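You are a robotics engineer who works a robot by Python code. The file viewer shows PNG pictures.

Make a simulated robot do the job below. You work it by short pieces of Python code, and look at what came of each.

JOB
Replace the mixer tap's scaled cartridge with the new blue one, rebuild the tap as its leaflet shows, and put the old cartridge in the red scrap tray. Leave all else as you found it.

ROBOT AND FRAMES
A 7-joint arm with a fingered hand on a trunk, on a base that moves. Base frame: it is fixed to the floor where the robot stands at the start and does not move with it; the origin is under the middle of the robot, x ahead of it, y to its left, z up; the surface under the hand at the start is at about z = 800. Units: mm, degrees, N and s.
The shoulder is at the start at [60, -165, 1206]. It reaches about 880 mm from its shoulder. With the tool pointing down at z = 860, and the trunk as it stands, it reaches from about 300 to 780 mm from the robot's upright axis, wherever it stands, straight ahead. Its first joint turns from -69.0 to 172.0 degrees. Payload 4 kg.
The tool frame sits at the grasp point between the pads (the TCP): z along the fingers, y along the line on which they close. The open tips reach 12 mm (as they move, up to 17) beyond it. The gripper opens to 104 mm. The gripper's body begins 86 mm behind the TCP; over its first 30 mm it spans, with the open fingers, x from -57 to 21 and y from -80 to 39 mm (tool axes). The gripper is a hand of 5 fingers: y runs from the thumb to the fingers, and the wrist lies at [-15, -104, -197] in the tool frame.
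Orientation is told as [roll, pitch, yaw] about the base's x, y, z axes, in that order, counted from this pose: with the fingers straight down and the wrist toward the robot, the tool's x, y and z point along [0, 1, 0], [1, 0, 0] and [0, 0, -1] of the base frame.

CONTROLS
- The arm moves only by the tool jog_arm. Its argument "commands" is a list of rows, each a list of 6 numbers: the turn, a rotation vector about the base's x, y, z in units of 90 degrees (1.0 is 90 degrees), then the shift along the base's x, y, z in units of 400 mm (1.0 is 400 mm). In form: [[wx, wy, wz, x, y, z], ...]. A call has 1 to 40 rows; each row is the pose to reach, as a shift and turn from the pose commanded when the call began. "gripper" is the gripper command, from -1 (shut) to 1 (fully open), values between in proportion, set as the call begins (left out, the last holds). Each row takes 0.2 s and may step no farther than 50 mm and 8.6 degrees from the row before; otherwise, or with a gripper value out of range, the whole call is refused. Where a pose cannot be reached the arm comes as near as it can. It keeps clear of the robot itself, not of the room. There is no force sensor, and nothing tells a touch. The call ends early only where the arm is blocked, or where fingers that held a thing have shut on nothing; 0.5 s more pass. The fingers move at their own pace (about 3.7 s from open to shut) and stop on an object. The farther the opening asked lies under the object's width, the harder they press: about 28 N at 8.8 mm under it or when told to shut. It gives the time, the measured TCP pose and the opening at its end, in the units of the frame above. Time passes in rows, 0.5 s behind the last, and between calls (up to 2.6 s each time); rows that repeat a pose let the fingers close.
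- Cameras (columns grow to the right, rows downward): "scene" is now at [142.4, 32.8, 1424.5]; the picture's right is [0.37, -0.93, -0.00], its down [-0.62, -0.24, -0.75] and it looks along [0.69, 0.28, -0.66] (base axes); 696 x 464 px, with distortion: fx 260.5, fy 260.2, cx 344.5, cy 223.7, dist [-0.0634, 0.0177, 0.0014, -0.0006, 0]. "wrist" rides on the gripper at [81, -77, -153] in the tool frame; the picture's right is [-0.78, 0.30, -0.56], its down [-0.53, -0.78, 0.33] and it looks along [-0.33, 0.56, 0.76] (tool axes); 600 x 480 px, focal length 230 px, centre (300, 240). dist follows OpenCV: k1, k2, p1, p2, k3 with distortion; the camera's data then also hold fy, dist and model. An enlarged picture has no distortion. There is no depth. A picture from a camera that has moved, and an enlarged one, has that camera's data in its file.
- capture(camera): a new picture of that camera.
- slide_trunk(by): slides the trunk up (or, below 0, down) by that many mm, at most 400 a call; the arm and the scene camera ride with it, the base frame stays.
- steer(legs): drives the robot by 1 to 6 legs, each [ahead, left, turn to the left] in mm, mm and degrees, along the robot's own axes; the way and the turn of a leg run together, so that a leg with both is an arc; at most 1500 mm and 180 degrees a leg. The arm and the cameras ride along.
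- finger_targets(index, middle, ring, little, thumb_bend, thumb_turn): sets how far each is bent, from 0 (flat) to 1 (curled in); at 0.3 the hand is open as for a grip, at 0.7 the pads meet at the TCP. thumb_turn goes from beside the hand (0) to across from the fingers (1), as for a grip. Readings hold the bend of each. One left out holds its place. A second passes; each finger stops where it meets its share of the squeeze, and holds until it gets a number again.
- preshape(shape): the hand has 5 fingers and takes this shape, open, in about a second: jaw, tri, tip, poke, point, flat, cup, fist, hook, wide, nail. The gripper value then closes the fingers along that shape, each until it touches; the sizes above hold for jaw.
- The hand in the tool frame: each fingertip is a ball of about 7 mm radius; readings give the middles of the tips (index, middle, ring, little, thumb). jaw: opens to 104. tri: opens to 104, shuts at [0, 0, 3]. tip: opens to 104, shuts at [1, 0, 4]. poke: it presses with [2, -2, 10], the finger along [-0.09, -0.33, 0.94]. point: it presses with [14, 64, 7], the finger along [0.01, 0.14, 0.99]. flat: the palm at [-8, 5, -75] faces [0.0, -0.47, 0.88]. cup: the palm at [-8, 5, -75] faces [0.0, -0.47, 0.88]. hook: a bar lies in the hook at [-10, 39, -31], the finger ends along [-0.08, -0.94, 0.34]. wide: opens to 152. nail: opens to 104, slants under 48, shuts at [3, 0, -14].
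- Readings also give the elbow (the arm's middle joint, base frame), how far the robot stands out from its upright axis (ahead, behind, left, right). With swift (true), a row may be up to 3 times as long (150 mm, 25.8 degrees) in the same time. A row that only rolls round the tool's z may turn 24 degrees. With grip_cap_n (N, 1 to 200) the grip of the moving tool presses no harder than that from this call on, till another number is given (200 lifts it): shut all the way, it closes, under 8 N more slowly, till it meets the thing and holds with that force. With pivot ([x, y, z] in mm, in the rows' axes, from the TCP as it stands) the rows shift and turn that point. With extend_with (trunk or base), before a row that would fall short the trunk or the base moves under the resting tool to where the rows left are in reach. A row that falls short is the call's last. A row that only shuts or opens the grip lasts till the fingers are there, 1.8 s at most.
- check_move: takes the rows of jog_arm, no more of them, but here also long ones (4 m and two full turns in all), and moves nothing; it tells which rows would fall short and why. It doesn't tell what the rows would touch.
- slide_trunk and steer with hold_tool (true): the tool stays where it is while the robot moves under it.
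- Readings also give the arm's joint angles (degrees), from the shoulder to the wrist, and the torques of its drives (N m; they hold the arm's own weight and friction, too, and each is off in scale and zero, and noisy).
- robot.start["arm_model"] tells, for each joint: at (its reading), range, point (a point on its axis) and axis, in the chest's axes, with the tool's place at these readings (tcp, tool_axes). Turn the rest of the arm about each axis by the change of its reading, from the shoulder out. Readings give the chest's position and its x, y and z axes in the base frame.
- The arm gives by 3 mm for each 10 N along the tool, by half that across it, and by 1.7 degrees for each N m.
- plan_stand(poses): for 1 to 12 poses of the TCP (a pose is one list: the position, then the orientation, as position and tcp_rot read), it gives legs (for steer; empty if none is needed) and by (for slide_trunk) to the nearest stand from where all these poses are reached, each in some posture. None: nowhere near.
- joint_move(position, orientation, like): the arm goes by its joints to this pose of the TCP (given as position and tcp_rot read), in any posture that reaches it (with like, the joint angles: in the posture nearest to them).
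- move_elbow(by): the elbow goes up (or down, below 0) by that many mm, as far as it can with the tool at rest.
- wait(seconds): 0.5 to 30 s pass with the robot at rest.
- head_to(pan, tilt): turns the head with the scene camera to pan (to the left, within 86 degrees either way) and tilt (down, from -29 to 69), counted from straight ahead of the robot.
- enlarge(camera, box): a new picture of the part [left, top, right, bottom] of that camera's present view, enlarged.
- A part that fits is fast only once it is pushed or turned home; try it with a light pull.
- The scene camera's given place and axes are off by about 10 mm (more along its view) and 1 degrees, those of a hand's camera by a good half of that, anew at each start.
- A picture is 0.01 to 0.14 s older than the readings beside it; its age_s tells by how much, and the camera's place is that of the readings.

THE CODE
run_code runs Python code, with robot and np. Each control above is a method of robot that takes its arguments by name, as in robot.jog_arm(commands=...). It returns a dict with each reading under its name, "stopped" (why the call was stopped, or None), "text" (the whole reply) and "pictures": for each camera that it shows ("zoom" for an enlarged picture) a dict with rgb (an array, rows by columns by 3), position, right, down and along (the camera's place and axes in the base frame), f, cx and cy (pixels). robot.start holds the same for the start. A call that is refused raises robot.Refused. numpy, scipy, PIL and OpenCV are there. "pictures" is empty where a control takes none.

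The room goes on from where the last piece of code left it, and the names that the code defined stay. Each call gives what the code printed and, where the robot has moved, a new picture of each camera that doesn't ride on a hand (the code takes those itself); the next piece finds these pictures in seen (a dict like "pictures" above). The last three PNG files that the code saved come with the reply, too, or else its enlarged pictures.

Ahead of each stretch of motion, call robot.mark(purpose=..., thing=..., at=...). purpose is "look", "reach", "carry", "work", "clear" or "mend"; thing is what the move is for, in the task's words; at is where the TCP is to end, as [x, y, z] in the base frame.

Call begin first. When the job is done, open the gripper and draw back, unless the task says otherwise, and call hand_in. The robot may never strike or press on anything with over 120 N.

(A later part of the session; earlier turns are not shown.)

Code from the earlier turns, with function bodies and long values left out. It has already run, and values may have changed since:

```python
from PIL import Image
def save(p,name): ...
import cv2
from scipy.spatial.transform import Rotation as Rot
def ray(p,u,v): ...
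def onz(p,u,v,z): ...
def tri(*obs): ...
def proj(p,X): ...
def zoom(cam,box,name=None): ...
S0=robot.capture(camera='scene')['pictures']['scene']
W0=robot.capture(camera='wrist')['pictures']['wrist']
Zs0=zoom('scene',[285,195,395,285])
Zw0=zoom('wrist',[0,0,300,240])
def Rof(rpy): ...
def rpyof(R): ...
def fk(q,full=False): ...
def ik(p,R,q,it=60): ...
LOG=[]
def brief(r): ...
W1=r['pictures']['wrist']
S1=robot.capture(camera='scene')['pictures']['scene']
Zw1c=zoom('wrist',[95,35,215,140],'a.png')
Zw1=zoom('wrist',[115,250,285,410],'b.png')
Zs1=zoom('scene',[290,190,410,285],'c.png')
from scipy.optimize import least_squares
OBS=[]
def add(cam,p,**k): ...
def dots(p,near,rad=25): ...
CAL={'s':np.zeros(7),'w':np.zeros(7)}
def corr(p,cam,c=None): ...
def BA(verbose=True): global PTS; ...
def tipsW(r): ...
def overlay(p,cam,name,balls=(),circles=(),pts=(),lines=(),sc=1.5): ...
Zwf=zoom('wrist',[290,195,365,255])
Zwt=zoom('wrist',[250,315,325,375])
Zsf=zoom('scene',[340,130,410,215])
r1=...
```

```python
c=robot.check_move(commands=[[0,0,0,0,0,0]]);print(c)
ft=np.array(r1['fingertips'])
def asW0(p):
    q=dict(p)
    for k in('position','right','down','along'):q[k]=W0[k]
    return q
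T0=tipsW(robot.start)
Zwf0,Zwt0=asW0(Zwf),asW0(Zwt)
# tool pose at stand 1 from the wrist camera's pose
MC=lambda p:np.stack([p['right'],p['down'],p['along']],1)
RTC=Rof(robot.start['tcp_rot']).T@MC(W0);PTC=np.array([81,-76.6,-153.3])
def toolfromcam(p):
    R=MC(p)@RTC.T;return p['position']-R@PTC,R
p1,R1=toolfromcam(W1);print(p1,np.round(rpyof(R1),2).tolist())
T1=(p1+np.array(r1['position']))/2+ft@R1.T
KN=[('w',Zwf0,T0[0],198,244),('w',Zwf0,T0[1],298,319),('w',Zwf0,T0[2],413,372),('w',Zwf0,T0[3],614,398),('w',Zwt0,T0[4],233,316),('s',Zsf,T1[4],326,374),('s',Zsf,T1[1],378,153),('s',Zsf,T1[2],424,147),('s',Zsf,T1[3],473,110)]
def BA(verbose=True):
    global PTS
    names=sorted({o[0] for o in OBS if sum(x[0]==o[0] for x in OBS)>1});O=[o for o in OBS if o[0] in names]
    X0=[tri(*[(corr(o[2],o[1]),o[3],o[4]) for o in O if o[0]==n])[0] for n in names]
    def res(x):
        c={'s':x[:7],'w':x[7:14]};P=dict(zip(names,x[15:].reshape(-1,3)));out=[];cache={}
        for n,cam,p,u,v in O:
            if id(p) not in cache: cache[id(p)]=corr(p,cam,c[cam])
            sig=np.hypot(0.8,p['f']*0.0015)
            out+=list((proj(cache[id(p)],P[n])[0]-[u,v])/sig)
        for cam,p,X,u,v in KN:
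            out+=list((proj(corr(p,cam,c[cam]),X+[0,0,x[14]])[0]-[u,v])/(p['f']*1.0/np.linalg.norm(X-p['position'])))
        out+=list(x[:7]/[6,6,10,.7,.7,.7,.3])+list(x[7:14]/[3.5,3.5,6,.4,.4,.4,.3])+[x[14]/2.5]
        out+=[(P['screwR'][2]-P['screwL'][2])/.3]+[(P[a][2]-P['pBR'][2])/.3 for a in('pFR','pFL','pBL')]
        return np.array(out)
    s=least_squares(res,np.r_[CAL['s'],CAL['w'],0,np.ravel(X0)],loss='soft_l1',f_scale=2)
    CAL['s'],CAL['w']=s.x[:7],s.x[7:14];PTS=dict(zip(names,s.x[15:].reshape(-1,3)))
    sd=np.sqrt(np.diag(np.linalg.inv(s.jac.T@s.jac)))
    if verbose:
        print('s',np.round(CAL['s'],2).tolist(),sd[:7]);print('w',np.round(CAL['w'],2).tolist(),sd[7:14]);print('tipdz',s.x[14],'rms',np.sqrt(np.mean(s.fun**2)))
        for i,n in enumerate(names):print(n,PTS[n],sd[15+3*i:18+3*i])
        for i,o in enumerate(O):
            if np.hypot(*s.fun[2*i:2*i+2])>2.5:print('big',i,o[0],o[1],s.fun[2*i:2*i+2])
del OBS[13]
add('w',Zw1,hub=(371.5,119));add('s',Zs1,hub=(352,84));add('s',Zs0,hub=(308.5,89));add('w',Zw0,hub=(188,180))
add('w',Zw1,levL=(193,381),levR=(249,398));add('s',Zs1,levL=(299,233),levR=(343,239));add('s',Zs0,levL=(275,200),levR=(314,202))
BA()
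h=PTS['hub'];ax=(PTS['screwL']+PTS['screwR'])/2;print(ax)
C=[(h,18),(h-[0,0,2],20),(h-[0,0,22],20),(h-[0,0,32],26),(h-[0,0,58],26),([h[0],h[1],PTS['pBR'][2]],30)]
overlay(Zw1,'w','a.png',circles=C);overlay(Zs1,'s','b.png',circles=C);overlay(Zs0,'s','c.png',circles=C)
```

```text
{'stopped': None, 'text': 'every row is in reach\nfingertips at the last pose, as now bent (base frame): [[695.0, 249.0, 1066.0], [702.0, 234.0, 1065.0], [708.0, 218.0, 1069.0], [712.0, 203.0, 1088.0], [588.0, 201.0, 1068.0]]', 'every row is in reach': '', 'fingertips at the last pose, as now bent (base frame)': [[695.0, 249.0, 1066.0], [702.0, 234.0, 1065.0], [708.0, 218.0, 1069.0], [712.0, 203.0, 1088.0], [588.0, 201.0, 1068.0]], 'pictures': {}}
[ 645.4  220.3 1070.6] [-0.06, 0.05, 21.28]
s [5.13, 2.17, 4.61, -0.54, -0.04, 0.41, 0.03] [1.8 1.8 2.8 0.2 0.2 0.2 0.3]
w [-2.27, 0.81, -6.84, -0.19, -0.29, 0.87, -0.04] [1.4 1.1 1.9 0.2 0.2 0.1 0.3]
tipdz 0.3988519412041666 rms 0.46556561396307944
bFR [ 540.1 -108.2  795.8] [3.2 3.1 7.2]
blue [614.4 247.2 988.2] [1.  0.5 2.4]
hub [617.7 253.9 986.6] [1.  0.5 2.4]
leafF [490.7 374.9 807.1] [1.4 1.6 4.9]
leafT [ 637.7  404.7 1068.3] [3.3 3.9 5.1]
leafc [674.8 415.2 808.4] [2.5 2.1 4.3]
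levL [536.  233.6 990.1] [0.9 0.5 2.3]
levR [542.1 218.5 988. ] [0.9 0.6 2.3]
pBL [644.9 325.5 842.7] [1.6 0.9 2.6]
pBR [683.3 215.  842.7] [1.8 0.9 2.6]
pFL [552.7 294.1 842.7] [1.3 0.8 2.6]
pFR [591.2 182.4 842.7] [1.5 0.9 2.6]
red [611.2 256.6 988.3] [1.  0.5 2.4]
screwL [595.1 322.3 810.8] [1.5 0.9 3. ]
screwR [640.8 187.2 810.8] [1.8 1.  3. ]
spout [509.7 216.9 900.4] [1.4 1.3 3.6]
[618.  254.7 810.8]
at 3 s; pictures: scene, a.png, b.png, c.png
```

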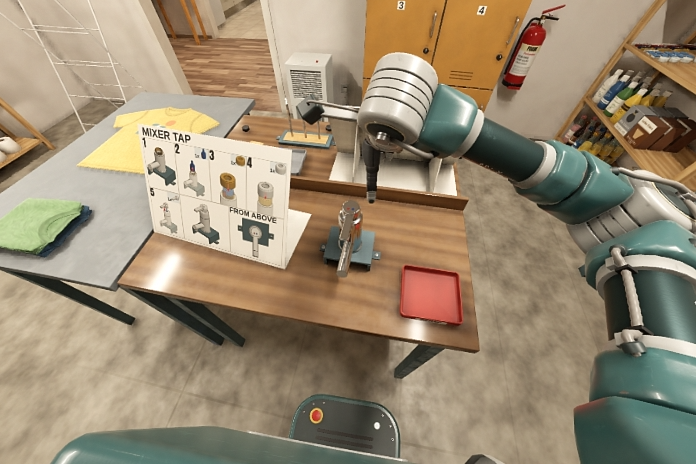

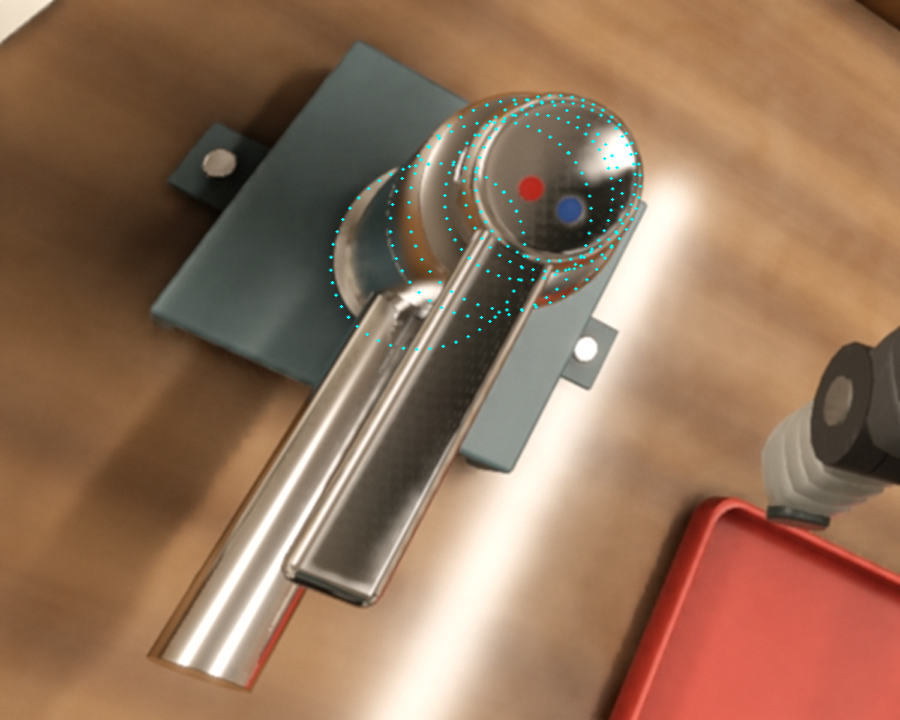

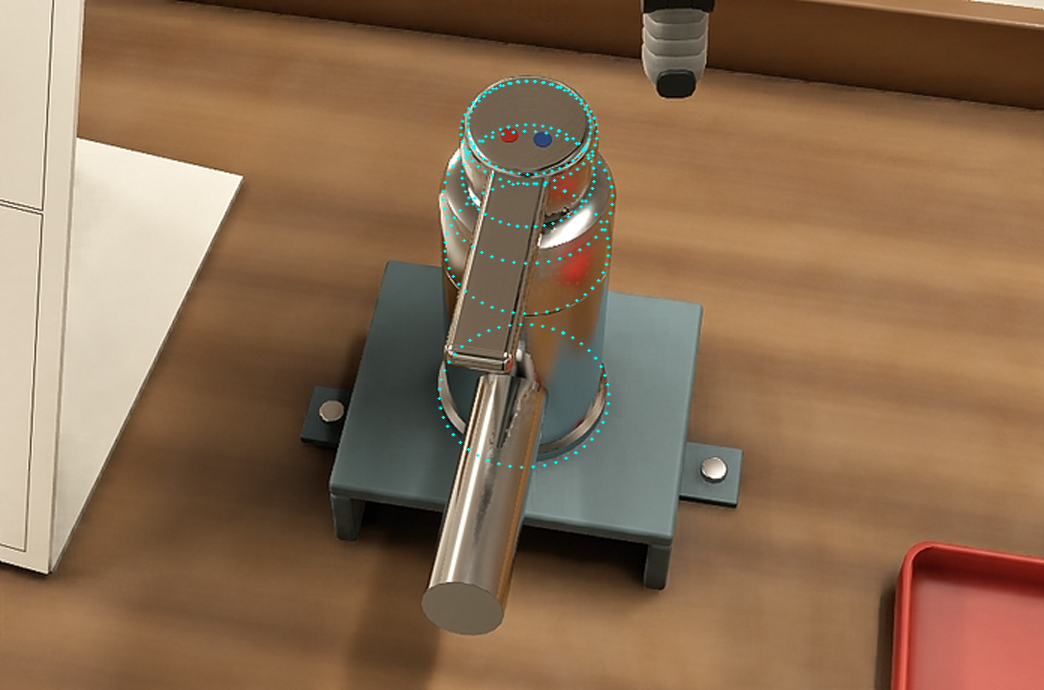

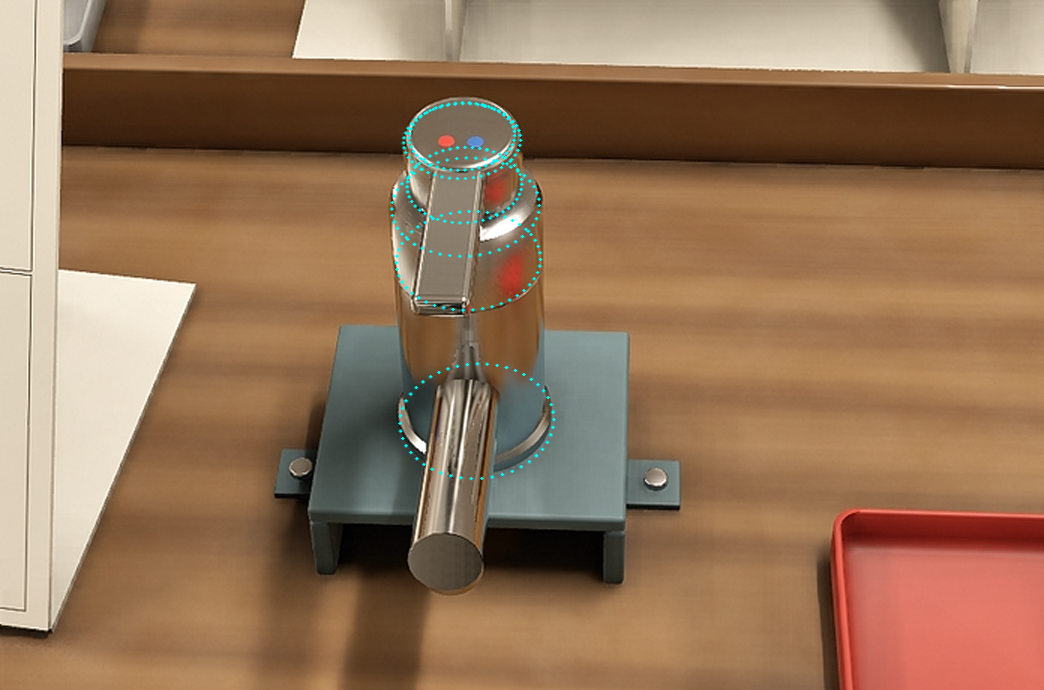

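```python
CMD={'p':np.array([644.3,221.3,1069.6]),'R':Rof([0,0.1,21.35])}
def Y(a): return Rof([0,0,a])
def rows_for(wps,step=40,astep=8,blend=0,p0=None,R0_=None):
    p0=CMD['p'] if p0 is None else p0;Ra=CMD['R'] if R0_ is None else R0_
    P=[];pp,Rp=p0,Ra
    for w in wps:
        p=np.array(w[0],float);R=w[1] if w[1] is not None else Rp
        if np.isscalar(R):R=Y(R)
        st=w[2] if len(w)>2 else step
        rv=Rot.from_matrix(R@Rp.T).as_rotvec()
        n=max(1,int(np.ceil(max(np.linalg.norm(p-pp)/st,np.degrees(np.linalg.norm(rv))/astep)-1e-6)))
        for k in range(1,n+1): P.append((pp+(p-pp)*k/n,Rot.from_rotvec(rv*k/n).as_matrix()@Rp))
        pp,Rp=p,R
    rows=[list(map(float,np.r_[Rot.from_matrix(R@Ra.T).as_rotvec()/(np.pi/2),(p-p0)/400])) for p,R in P]
    return rows,pp,Rp
def short(r):
    print('t',r['time_s'],'stop',r['stopped'],'pos',r['position'],'rot',r['tcp_rot'],'cmd',CMD['p'],rpyof(CMD['R']),'w',r['width']);print('   tips',r['fingertips']);print('   q',r['joint angles'],'tq',r['joint torques'])
def go(wps,w=None,step=40,astep=8,hold=0,pre=0,quiet=False,**kw):
    global last
    rows,p,R=rows_for(wps,step,astep)
    rows=[[0.]*6]*pre+rows;rows+= [rows[-1]]*hold
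    if w is not None: kw['gripper']=float(np.clip(w/52-1,-1,1))
    r=robot.jog_arm(commands=rows,**kw);CMD['p'],CMD['R']=p,R;last=r;LOG.append({k:v for k,v in r.items() if k!='pictures'})
    if not quiet or r['stopped']:short(r)
    if r['stopped']:print(r['text'][:600])
    return r
def grip(w,**kw): return go([],w=w,pre=1,**kw)
def chk(wps,**k):
    rows,_,_=rows_for(wps,**k);print(robot.check_move(commands=rows)['text'])
AXY=np.array([617.8,254.2])
def A(z,d=(0,0)): return [AXY[0]+d[0],AXY[1]+d[1],z]
chk([(A(1020),78),(A(985),78),(A(945),78),(A(945),-25)])
robot.mark(purpose='reach',thing='tap lever',at=A(985))
r=robot.preshape(shape='tri');short(r)
r=go([(A(1025),78)],w=62)
W2=robot.capture(camera='wrist')['pictures']['wrist'];save(W2,'w.png');print(r['pictures'].keys())
```

```text
every row is in reach
fingertips at the last pose, as now bent (base frame): [[671.0, 237.0, 942.0], [665.0, 221.0, 941.0], [658.0, 205.0, 945.0], [650.0, 193.0, 964.0], [563.0, 280.0, 943.0]]
t 4.4 stop None pos [644.0, 221.9, 1069.1] rot [0.1, 0.1, 21.4] cmd [ 644.3  221.3 1069.6] [-0.   0.1 21.4] w 102.3
   tips [[8.5, 57.7, 2.5], [-10.0, 59.2, 4.2], [-25.1, -7.3, -52.0], [-36.8, -9.3, -56.3], [-0.5, -58.8, 2.2]]
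   q [81.4, 28.7, -69.1, 116.2, -127.5, 102.3, -104.2] tq [13.65, -0.7, 8.41, -0.44, -0.84, -0.37, 0.09]
t 7.2 stop None pos [616.6, 254.2, 1025.0] rot [0.3, 0.0, 78.2] cmd [ 617.8  254.2 1025. ] [ 0.  0. 78.] w 61.7
   tips [[9.7, 38.3, 4.4], [-9.5, 37.2, 3.4], [-25.7, -7.2, -56.0], [-35.8, -7.9, -61.7], [0.5, -37.9, 2.9]]
   q [75.1, 34.0, -68.8, 110.9, -107.9, 70.5, -162.9] tq [14.43, -0.44, 8.57, 0.67, -0.28, -0.89, 0.13]
dict_keys([])
at 7 s; pictures: scene, w.png
```

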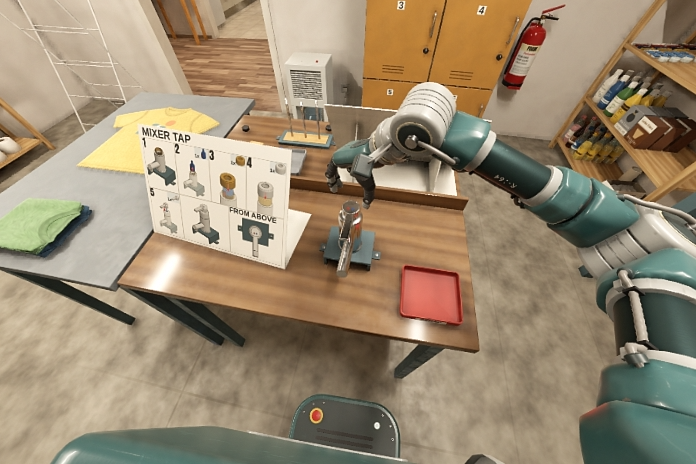

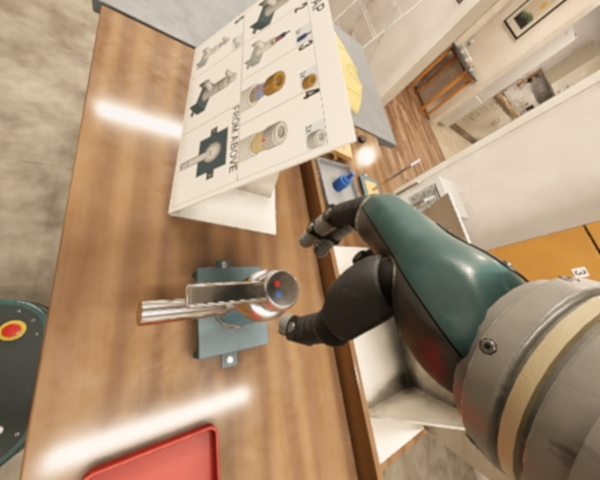

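```python
Zw2=zoom('wrist',[160,215,350,380],'a.png');Zs2=zoom('scene',[310,165,400,240]);Zw2c=zoom('wrist',[310,150,385,210],'c.png')
overlay(Zs2,'s','b.png',tipsW(last)[[0,1,4]],circles=C[:3],sc=1)
for n in PTS: print(n,proj(corr(Zw2,'w'),PTS[n]),proj(corr(W2,'w'),PTS[n]))
print(proj(corr(Zw2,'w'),tipsW(last)),proj(corr(Zs2,'s'),tipsW(last)))
p,R=toolfromcam(W2);print(p,np.round(rpyof(R),2).tolist());r2=last
```

```text
bFR [[-494.8 1720.3]] [[-18.1 806.3]]
blue [[377.7 232.7]] [[281.7 295. ]]
hub [[387.1 216.2]] [[284.9 289.3]]
leafF [[55.6 -2. ]] [[171.  214.3]]
leafT [[ 609.7 -218.7]] [[361.5 139.9]]
leafc [[365.5  55.7]] [[277.5 234.1]]
levL [[113.9 209.2]] [[191.  286.9]]
levR [[116.9 273.9]] [[192.1 309.1]]
pBL [[321.8 150.9]] [[262.5 266.9]]
pBR [[347. 373.]] [[271.2 343.2]]
pFL [[137.4 154. ]] [[199.1 268. ]]
pFR [[143.9 422.2]] [[201.4 360.1]]
red [[373.9 202.2]] [[280.4 284.5]]
screwL [[218.1 144.2]] [[226.9 264.6]]
screwR [[233.7 420.2]] [[232.2 359.4]]
spout [[-32.9 286.9]] [[140.6 313.6]]
[[450.7  74. ]
 [496.9 106.1]
 [665.3 219.1]
 [714.8 237.3]
 [402.5 319.6]] [[215.6 155.9]
 [255.8 124.9]
 [396.4  21.8]
 [419.8  -8.4]
 [411.  248.1]]
[ 615.5  254.4 1024.5] [0.22, -0.15, 78.14]
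at 7 s; pictures: a.png, c.png, b.png
```

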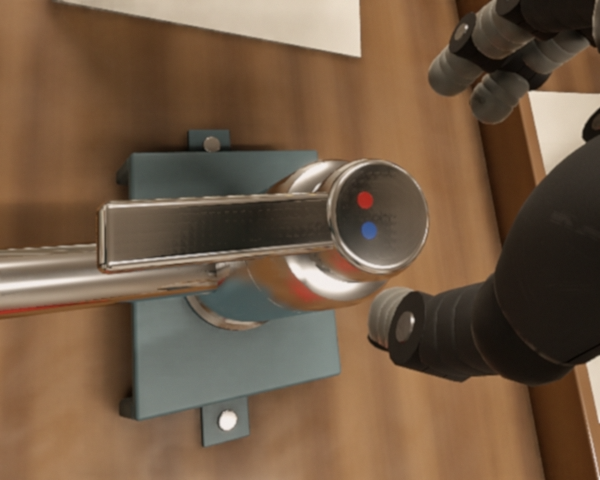

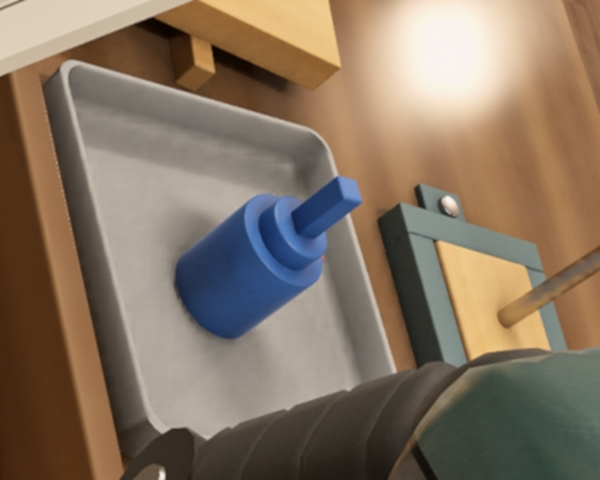

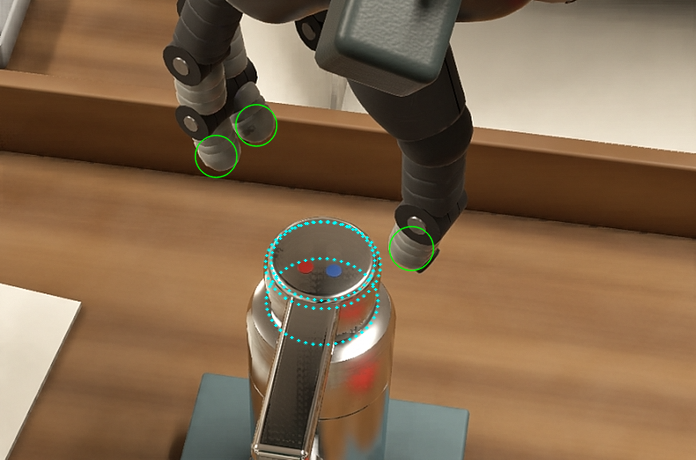

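```python
add('w',Zw2,**dots(Zw2,dict(red=(365,200),blue=(369,230)),16),hub=(378.5,214.5),screwL=(211.5,144),screwR=(227.5,420),pBL=(316,151),pBR=(340,373),pFL=(131,153),pFR=(137,421),leafc=(360,56))
add('w',W2,leafT=(357,139),leafF=(168,214))
add('w',Zw2c,cstem=(349.5,191),tBL=(318,130),dscrew=(450,205));add('w',Zw1c,cstem=(302,145),tBL=(226,77),dscrew=(357,48))
BA()
```

```text
s [1.68, 3.89, 2.07, -0.62, 0.36, 0.19, 0.04] [1.6 1.8 2.8 0.2 0.1 0.1 0.3]
w [-3.97, 0.86, -8.32, -0.6, 0.13, 0.72, -0.03] [1.2 0.9 1.7 0.1 0.1 0.1 0.3]
tipdz -0.7582722233455199 rms 0.6669981812860816
bFR [ 537.5 -112.   796.4] [2.7 2.8 7.1]
blue [612.8 245.7 986.6] [0.5 0.4 2.2]
cstem [829.7 631.  864.8] [4.4 5.6 5.8]
dscrew [943.2 740.1 806.4] [7.7 9.3 8.3]
hub [616.2 252.3 985. ] [0.5 0.4 2.2]
leafF [489.2 372.6 803.6] [0.7 1.5 4.3]
leafT [ 636.9  405.3 1065.4] [1.6 2.  2.9]
leafc [675.2 413.4 803.4] [1.7 1.9 3.7]
levL [534.1 232.2 988.7] [0.4 0.4 2.2]
levR [540.3 216.9 986.8] [0.4 0.5 2.2]
pBL [643.9 322.5 841.2] [0.6 0.6 2.3]
pBR [682.  211.8 841.2] [0.7 0.5 2.3]
pFL [551.2 291.6 841.2] [0.4 0.5 2.3]
pFR [589.6 179.6 841.2] [0.5 0.4 2.3]
red [609.6 255.1 986.6] [0.5 0.5 2.2]
screwL [593.8 319.2 809.2] [0.6 0.6 2.7]
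screwR [639.6 183.8 809.3] [0.7 0.5 2.7]
spout [508.  215.2 898.9] [1.1 1.3 3.7]
tBL [852.2 704.6 825.9] [5.4 7.6 7.2]
at 7 s; pictures: none, as the robot has not moved
```

```python
AXY=np.array([616.8,252.6])
def circ(r,idx=(0,1,4)):
    t=np.array(r['fingertips'])[list(idx)];M=2*(t[1:,:2]-t[0,:2]);b=(t[1:,:2]**2).sum(1)-(t[0,:2]**2).sum();c=np.linalg.solve(M,b)
    c3=np.r_[c,t[:,2].mean()];print('   centre tool',c3,'R',round(np.linalg.norm(t[0,:2]-c),1),'world',np.array(r['position'])+Rof(r['tcp_rot'])@c3);return c3
def look(X=None,ws=75,ss=45,circles=(),balls=False,sc=1):
    global ZW,ZS,WW,SS
    X=CMD['p'] if X is None else np.array(X,float)
    WW=robot.capture(camera='wrist')['pictures']['wrist'];SS=robot.capture(camera='scene')['pictures']['scene']
    u,v=proj(corr(WW,'w'),X)[0];u=np.clip(u,ws,600-ws);v=np.clip(v,ws*.8,480-ws*.8);ZW=zoom('wrist',[u-ws,v-ws*.8,u+ws,v+ws*.8])
    u,v=proj(corr(SS,'s'),X)[0];u=np.clip(u,ss,696-ss);v=np.clip(v,ss,464-ss);ZS=zoom('scene',[u-ss,v-ss*2/3,u+ss,v+ss*2/3])
    b=tipsW(last)[[0,1,4]] if balls else ()
    overlay(ZW,'w','zw.png',b,circles,sc=sc);overlay(ZS,'s','zs.png',b,circles,sc=sc)
go([(A(990),78,20),(A(978),78,12)])
r=grip(0,hold=1);circ(r);look(A(970));rL=r;ZWL,ZSL=ZW,ZS
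```

```text
t 8.1 stop None pos [614.5, 254.9, 978.1] rot [0.3, 0.0, 78.2] cmd [616.8 252.6 978. ] [ 0.  0. 78.] w 61.7
   tips [[9.7, 38.3, 4.4], [-9.5, 37.2, 3.4], [-25.7, -7.2, -56.0], [-35.8, -7.9, -61.7], [0.5, -37.9, 2.9]]
   q [70.4, 34.8, -71.6, 111.1, -112.8, 66.2, -163.3] tq [13.13, 1.24, 8.85, 1.29, -0.19, -1.14, 0.06]
t 10.9 stop None pos [614.4, 254.8, 978.1] rot [0.3, 0.0, 78.2] cmd [616.8 252.6 978. ] [ 0.  0. 78.] w 29.2
   tips [[9.2, 20.9, 4.1], [-10.5, 25.6, 3.9], [-24.9, -4.8, -64.4], [-36.5, -5.5, -69.9], [0.5, -22.9, 3.0]]
   q [70.4, 34.8, -71.6, 111.0, -112.7, 66.2, -163.4] tq [14.3, 0.91, 9.73, 0.01, -0.92, -1.28, 0.05]
   centre tool [-5.9  1.1  3.7] R 24.9 world [620.4 254.7 974.4]
at 11 s; pictures: scene, zw.png, zs.png
```

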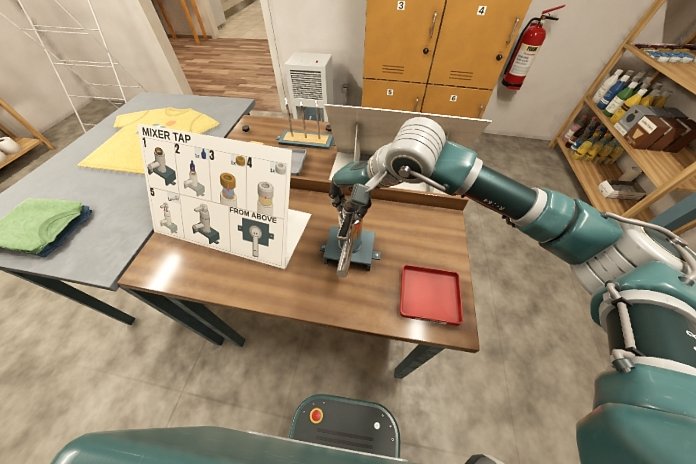

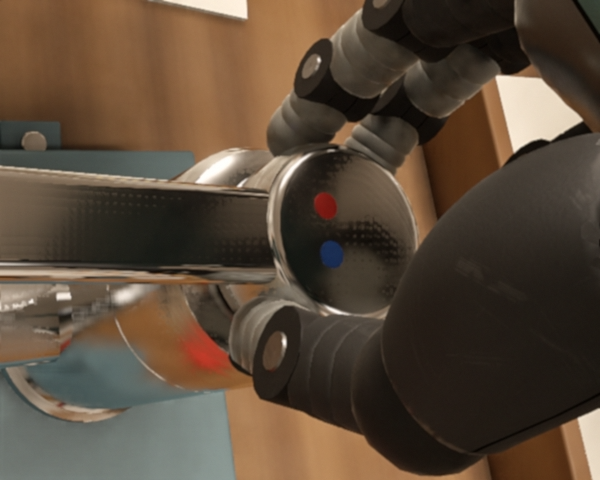

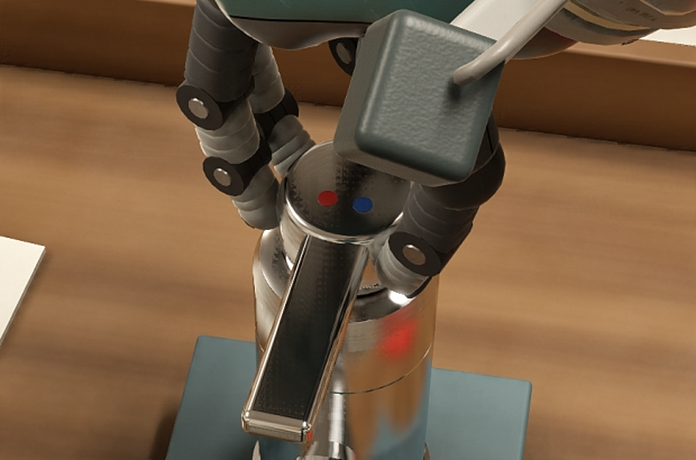

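```python
def toolpic(p):
    # wrist picture with its (calibrated) pose in the tool frame
    q=dict(p);q['position']=PTC;q['right'],q['down'],q['along']=RTC.T;return corr(q,'w')
d=dots(ZWL,dict(red=(325,206),blue=(332,254)),25);print(d)
for z in(-6,-8,-10):
    a,b=[onz(toolpic(ZWL),*d[k],z) for k in('red','blue')];print(a,b,np.linalg.norm(a-b),onz(toolpic(ZWL),347,230,z+1))
print(toolfromcam(ZWL)[0],onz(corr(ZWL,'w'),347,230,985))
robot.mark(purpose='work',thing='tap lever',at=A(1020))
r=go([(A(986),78,4),(A(1022),78,12)]);circ(r);look(A(985))
```

```text
{'red': (np.float64(325.23026315789474), np.float64(205.31798245614036)), 'blue': (np.float64(331.30497925311204), np.float64(253.76763485477179))}
[ 2.1  2.7 -6. ] [-2.6 -6.2 -6. ] 10.050784005039386 [-5.2  1.  -5. ]
[ 3.2  1.6 -8. ] [-1.4 -7.2 -8. ] 9.917795581056353 [-4.  -0.1 -7. ]
[  4.3   0.5 -10. ] [ -0.2  -8.2 -10. ] 9.784807157073317 [-2.8 -1.2 -9. ]
[614.  252.9 978.3] [618.1 252.1 985. ]
t 13.0 stop None pos [615.0, 253.3, 1022.6] rot [0.3, 0.0, 78.2] cmd [ 616.8  252.6 1022. ] [ 0.  0. 78.] w 28.9
   tips [[9.2, 20.9, 4.1], [-8.8, 25.5, 3.7], [-24.9, -4.8, -64.4], [-37.0, -5.8, -71.3], [0.3, -22.6, 3.1]]
   q [74.9, 34.3, -69.1, 111.2, -108.1, 70.1, -162.8] tq [13.52, -0.27, 9.26, 0.2, -0.23, -1.2, 0.15]
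   centre tool [-5.4  1.2  3.6] R 24.5 world [ 620.5  253.4 1018.9]
at 13 s; pictures: scene, zw.png, zs.png
```

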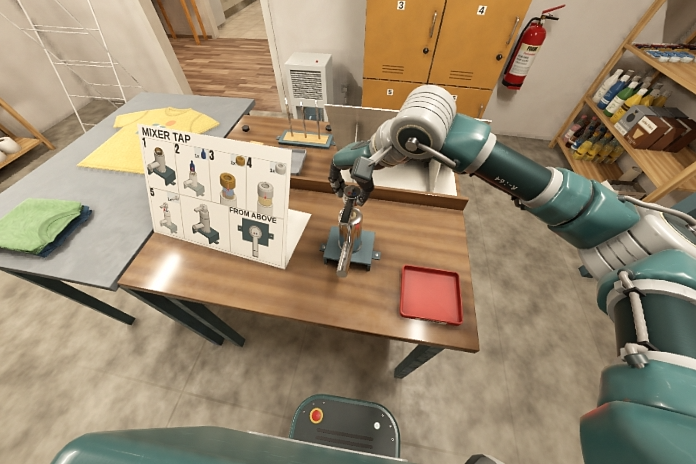

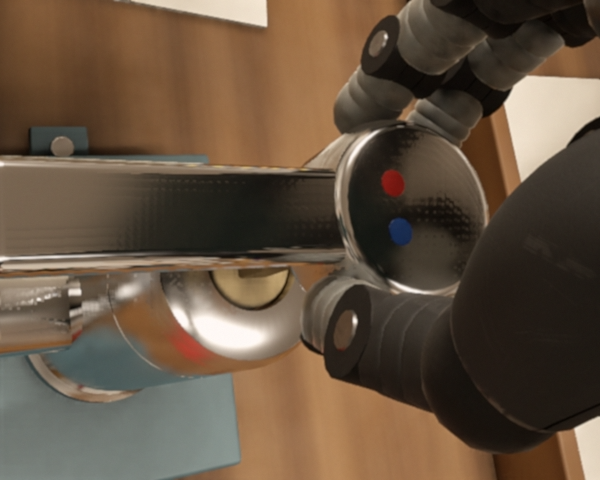

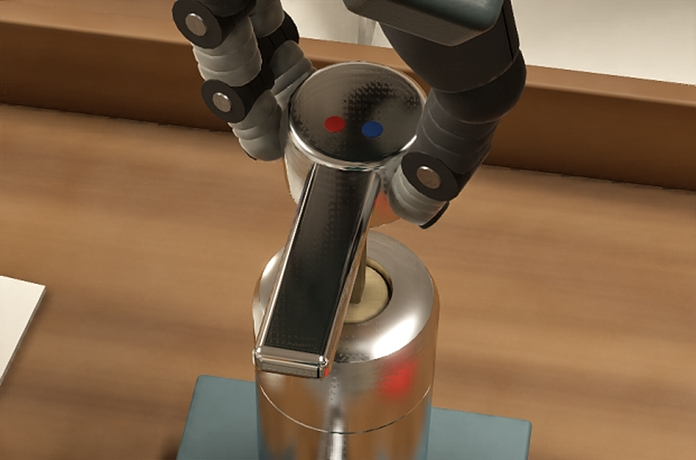

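```python
AXY=np.array([618.3,252.9])
nB=np.array([np.cos(np.radians(18.8)),np.sin(np.radians(18.8))]);lB=np.array([-nB[1],nB[0]])
def B(n,l,z): return np.r_[np.array([618.3,252.9])+n*nB+l*lB,z]
def toB(X): d=np.array(X)[:2]-[618.3,252.9];return np.array([d@nB,d@lB,X[2]])
h=onz(corr(ZS,'s'),355,114,1029.3);print(h)
overlay(ZS,'s','a.png',circles=[(h,18.5),(h-[0,0,24],20)])
for uv in[(400,200),(464,210),(403,265),(459,273),(467,230),(479,350)]:print(toB(onz(corr(SS,'s'),*uv,801)))
SP={'lever':B(125,-230,818),'cap':B(140,-135,820),'nut':B(55,-125,820)}
chk([(SP['lever']+[0,0,50],60),(SP['lever'],60)])
chk([(SP['cap']+[0,0,50],60),(SP['cap'],60)])
Z=zoom('scene',[300,180,490,340]);overlay(Z,'s','b.png',circles=[([*v[:2],801],26) for v in SP.values()])
```

```text
[ 619.4  253.  1029.3]
[ 213.7 -123.8  801. ]
[ 208.6 -321.3  801. ]
[ -15.5 -143.2  801. ]
[ -13.8 -287.6  801. ]
[ 131.5 -322.4  801. ]
[-196.2 -317.7  801. ]
would fall short: row 6, 7, 8, 9, 10 (row 6: joint 7 at its end (1 is at the shoulder); short by 18.0 mm and 1.0 degrees; another posture of the arm reaches the last pose; with extend_with the robot looks for a place from which the rows are in reach)
fingertips at the last pose, as now bent (base frame): [[812.0, 100.0, 814.0], [830.0, 94.0, 814.0], [828.0, 60.0, 883.0], [838.0, 53.0, 889.0], [798.0, 57.0, 815.0]]
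every row is in reach
fingertips at the last pose, as now bent (base frame): [[795.0, 194.0, 816.0], [813.0, 189.0, 816.0], [812.0, 155.0, 885.0], [822.0, 148.0, 891.0], [781.0, 152.0, 817.0]]
at 13 s; pictures: scene, a.png, b.png
```

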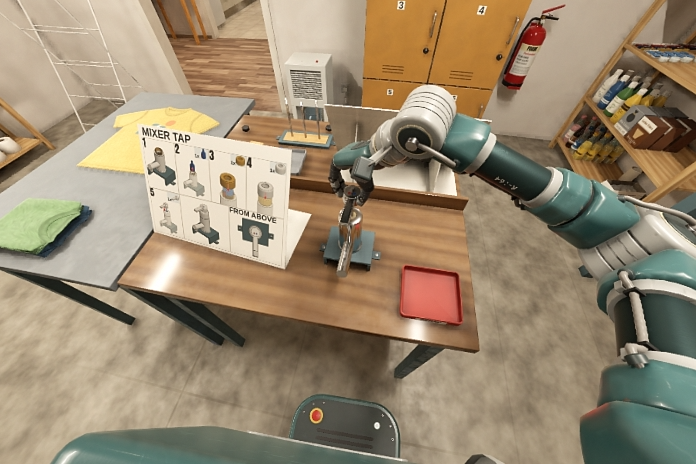

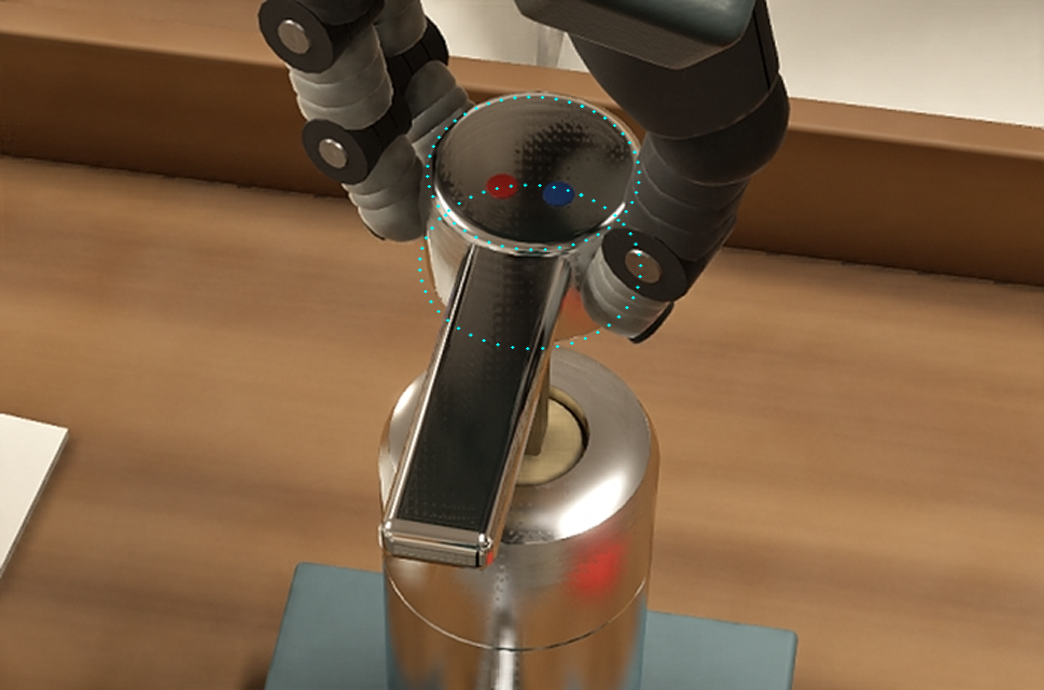

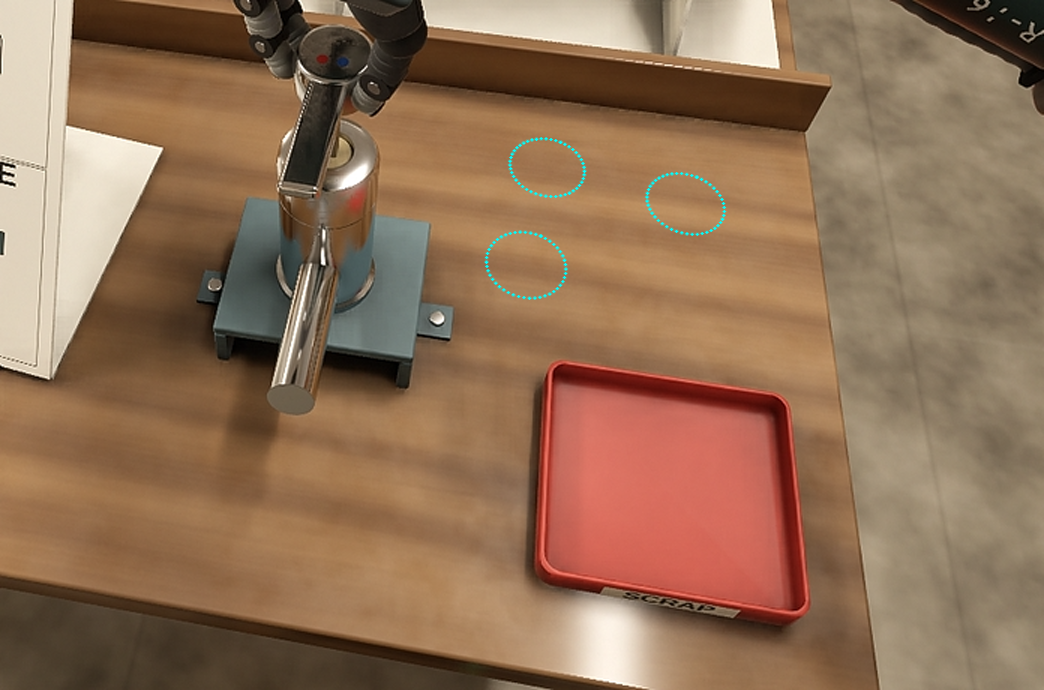

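```python
def arc(p1,yaw1,zc,step=42,lift=0.25):
    # smooth cubic path from CMD to p1, with both control points at height zc
    p0=CMD['p'];p1=np.array(p1,float);y0=rpyof(CMD['R'])[2]
    za,zb=(zc,zc) if np.isscalar(zc) else zc
    la,lb=(lift,lift) if np.isscalar(lift) else lift
    c1=p0+(p1-p0)*la;c1[2]=za;c2=p1+(p0-p1)*lb;c2[2]=zb
    t=np.linspace(0,1,300)[:,None];P=(1-t)**3*p0+3*t*(1-t)**2*c1+3*t*t*(1-t)*c2+t**3*p1
    s=np.r_[0,np.cumsum(np.linalg.norm(np.diff(P,axis=0),axis=1))]
    n=max(3,int(np.ceil(1.25*max(s[-1]/step,abs(yaw1-y0)/8.2))))
    u=np.arange(1,n+1)/n;u=0.5*u+0.5*(3*u*u-2*u**3)
    return [(np.array([np.interp(k*s[-1],s,P[:,j]) for j in range(3)]),float(y0+(yaw1-y0)*k),49) for k in u]
_go=go
def go(wps,**k):
    k.setdefault('astep',8.4);return _go(wps,**k)
SP['lever']=B(125,-245,817)
wp=arc(SP['lever']+[0,0,14],45,(1030,960),lift=(0.5,0.0));chk(wp,astep=8.4)
robot.mark(purpose='carry',thing='tap lever',at=SP['lever'].tolist())
r=go(wp);circ(r);look(ws=110)
```

```text
every row is in reach
fingertips at the last pose, as now bent (base frame): [[822.0, 84.0, 827.0], [838.0, 74.0, 827.0], [828.0, 41.0, 896.0], [836.0, 32.0, 902.0], [798.0, 46.0, 828.0]]
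t 16.6 stop None pos [813.6, 63.7, 831.7] rot [0.0, -0.2, 45.0] cmd [815.6  61.3 831. ] [ 0.  0. 45.] w 28.8
   tips [[9.2, 20.9, 4.1], [-8.8, 25.5, 3.7], [-24.9, -4.8, -64.4], [-37.0, -5.8, -71.3], [0.3, -22.6, 3.1]]
   q [57.0, 52.3, -72.4, 88.6, -119.5, 44.2, -164.0] tq [14.02, 5.87, 9.49, 1.66, -0.05, -1.16, 0.11]
   centre tool [-5.4  1.2  3.6] R 24.5 world [818.3  60.7 828.1]
at 17 s; pictures: scene, zw.png, zs.png
```

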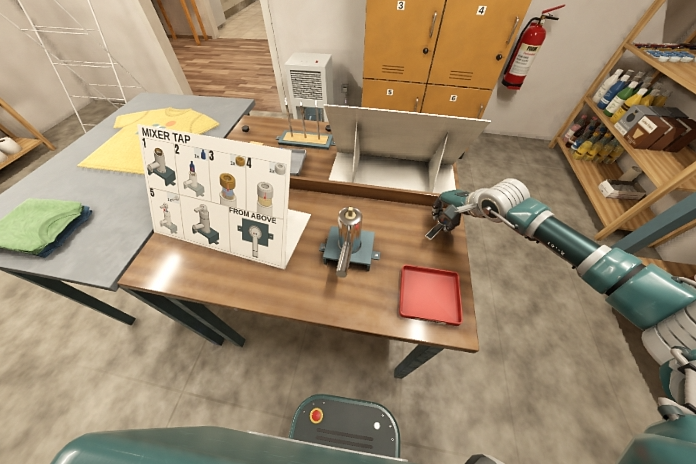

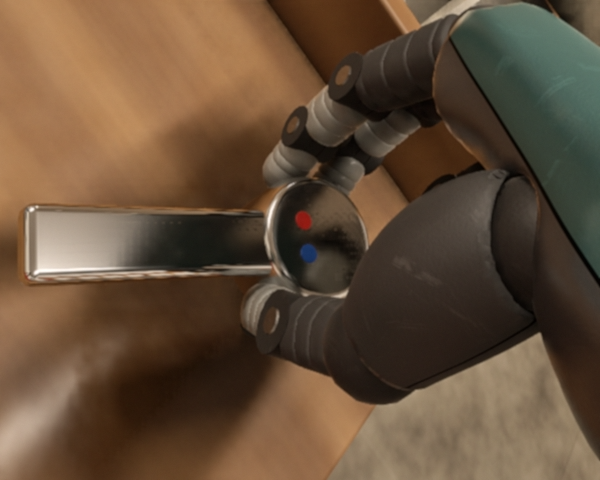

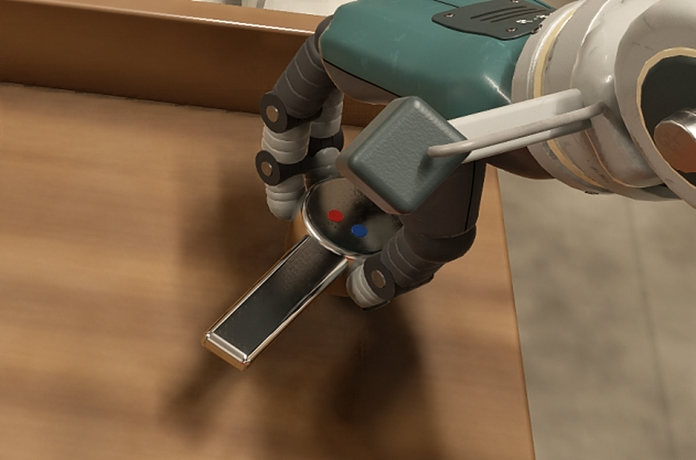

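```python
print(toolfromcam(WW)[0])
CMD['p']=CMD['p']+[-2.0,1.1,0.2]
SP['lever']=np.r_[CMD['p'][:2],816.5]
r=go([(SP['lever']+[0,0,5],45,10),(SP['lever'],45,3)]);circ(r);look(ws=75,ss=30)
d=dots(ZW,dict(red=tuple(proj(toolpic(ZW),[3.2,1.6,-8])[0]),blue=tuple(proj(toolpic(ZW),[-1.4,-7.2,-8])[0])),25)
print([onz(toolpic(ZW),*d[k],-8) for k in d])
Zcap=zoom('scene',[320,198,380,243]);overlay(Zcap,'s','a.png',circles=[(A(961),11),(A(927.5),26)])
```

```text
[813.3  63.3 832. ]
t 18.2 stop None pos [814.6, 62.1, 817.1] rot [0.0, -0.2, 45.0] cmd [813.6  62.4 816.5] [ 0.  0. 45.] w 29.3
   tips [[7.5, 20.6, 4.1], [-8.8, 25.5, 3.7], [-24.9, -4.8, -64.4], [-37.0, -5.8, -71.3], [0.3, -22.6, 3.1]]
   q [55.8, 51.6, -72.7, 86.9, -119.8, 42.4, -164.7] tq [12.29, 5.32, 8.2, 1.15, 0.09, -0.9, 0.04]
   centre tool [-7.3  0.9  3.6] R 24.7 world [820.4  57.5 813.5]
[array([ 2.1,  1.2, -8. ]), array([-2.5, -7.5, -8. ])]
at 18 s; pictures: scene, zw.png, zs.png, a.png
```

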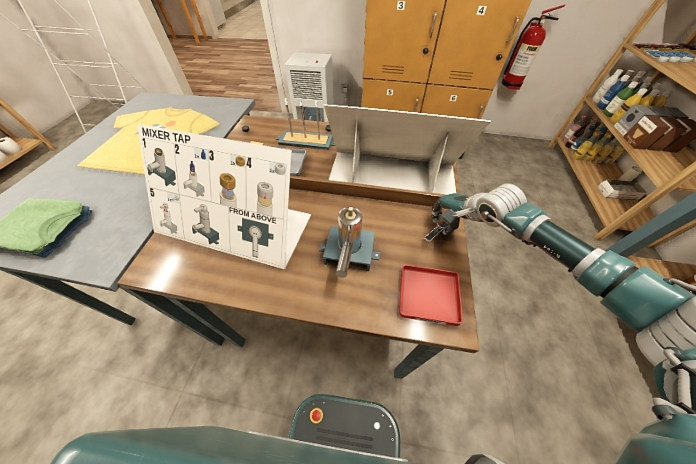

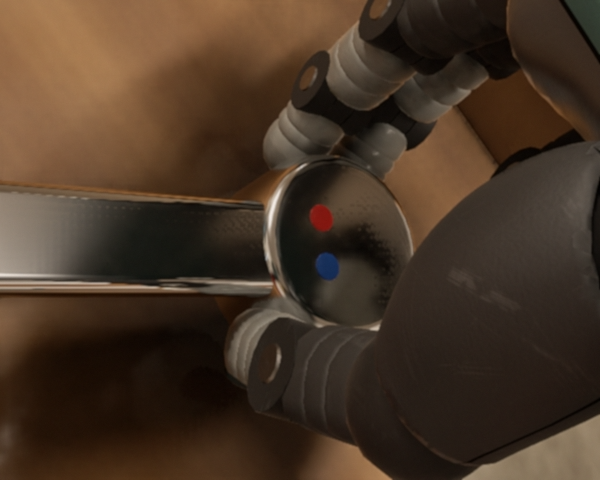

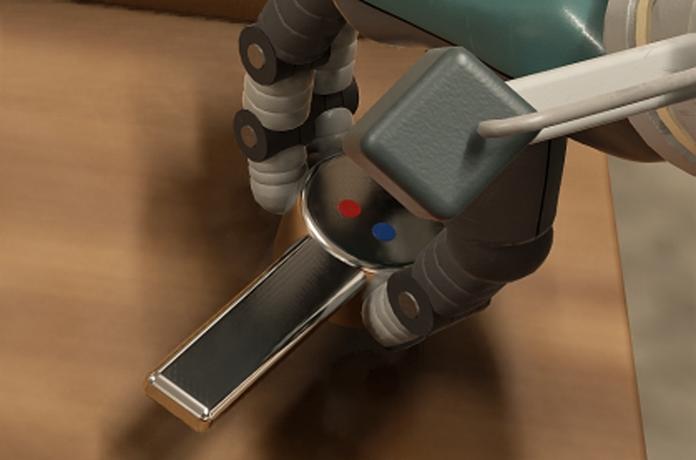

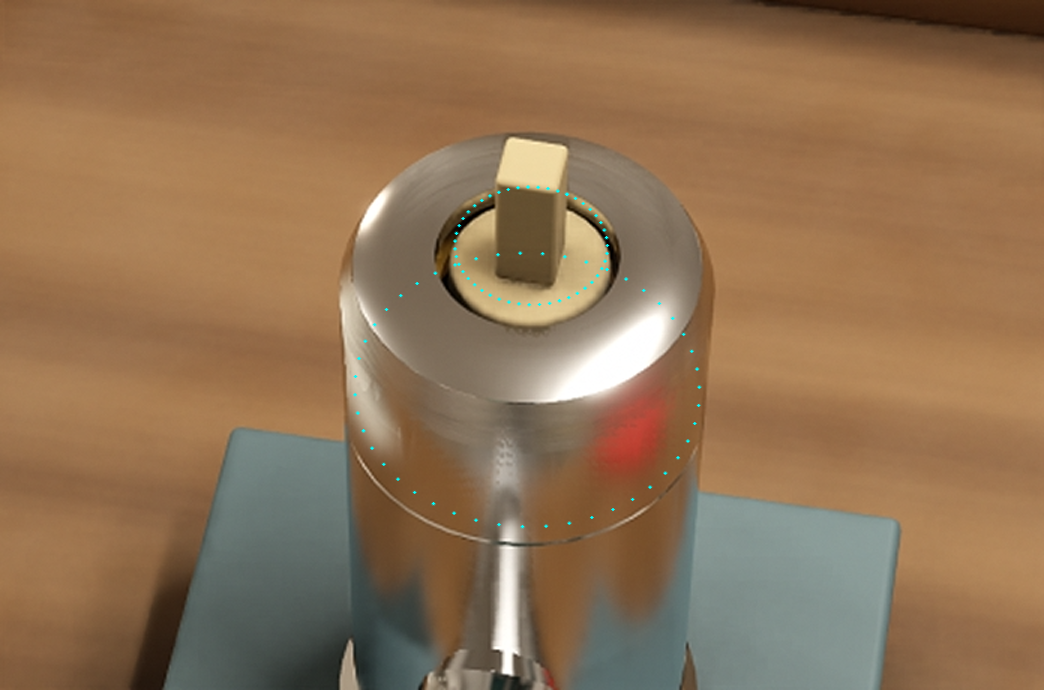

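```python
SP['lever'][2]=815.5
robot.mark(purpose='clear',thing='tap lever',at=(SP['lever']+[0,0,40]).tolist())
r=go([(SP['lever'],45)],w=58,hold=4)
robot.mark(purpose='reach',thing='chrome cap',at=A(946.5))
AXY=np.array([618.0,252.7])
def path(*segs):
    # chain segments: ('l',p,yaw,step) or ('a',p,yaw,zc,lift)
    keep=dict(CMD);out=[]
    for s in segs:
        w=[(np.array(s[1],float),s[2],s[3])] if s[0]=='l' else arc(s[1],s[2],s[3],lift=s[4])
        out+=w;CMD['p']=np.array(w[-1][0],float);CMD['R']=Y(w[-1][1])
    CMD.update(keep);return out
r=go(path(('a',A(1003),55,(1000,1040),(0,0.3))),w=74)
look(A(965),circles=[(A(957),24),(A(925),27)])
Z=zoom('scene',[410,205,470,250],'a.png')
```

```text
t 19.6 stop None pos [814.0, 62.8, 815.3] rot [0.0, -0.2, 45.0] cmd [813.6  62.4 815.5] [ 0.  0. 45.] w 57.6
   tips [[8.4, 36.4, 4.4], [-9.4, 36.3, 4.1], [-24.8, -6.6, -58.1], [-36.4, -8.1, -64.7], [-0.6, -38.1, 2.8]]
   q [55.6, 51.7, -72.8, 86.9, -119.9, 42.2, -164.7] tq [13.38, 5.86, 8.22, 1.84, -0.08, -0.97, 0.09]
t 22.5 stop None pos [617.1, 252.5, 1002.0] rot [0.2, 0.0, 55.0] cmd [ 618.   252.7 1003. ] [ 0.  0. 55.] w 73.3
   tips [[8.9, 44.2, 3.5], [-8.7, 44.1, 3.4], [-25.2, -6.8, -55.5], [-36.1, -7.9, -62.3], [-0.1, -45.0, 2.6]]
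   q [74.0, 32.8, -72.8, 116.4, -125.4, 77.5, -133.2] tq [13.08, 0.63, 8.92, 0.61, -0.43, -0.91, 0.06]
at 22 s; pictures: scene, zw.png, zs.png, a.png
```

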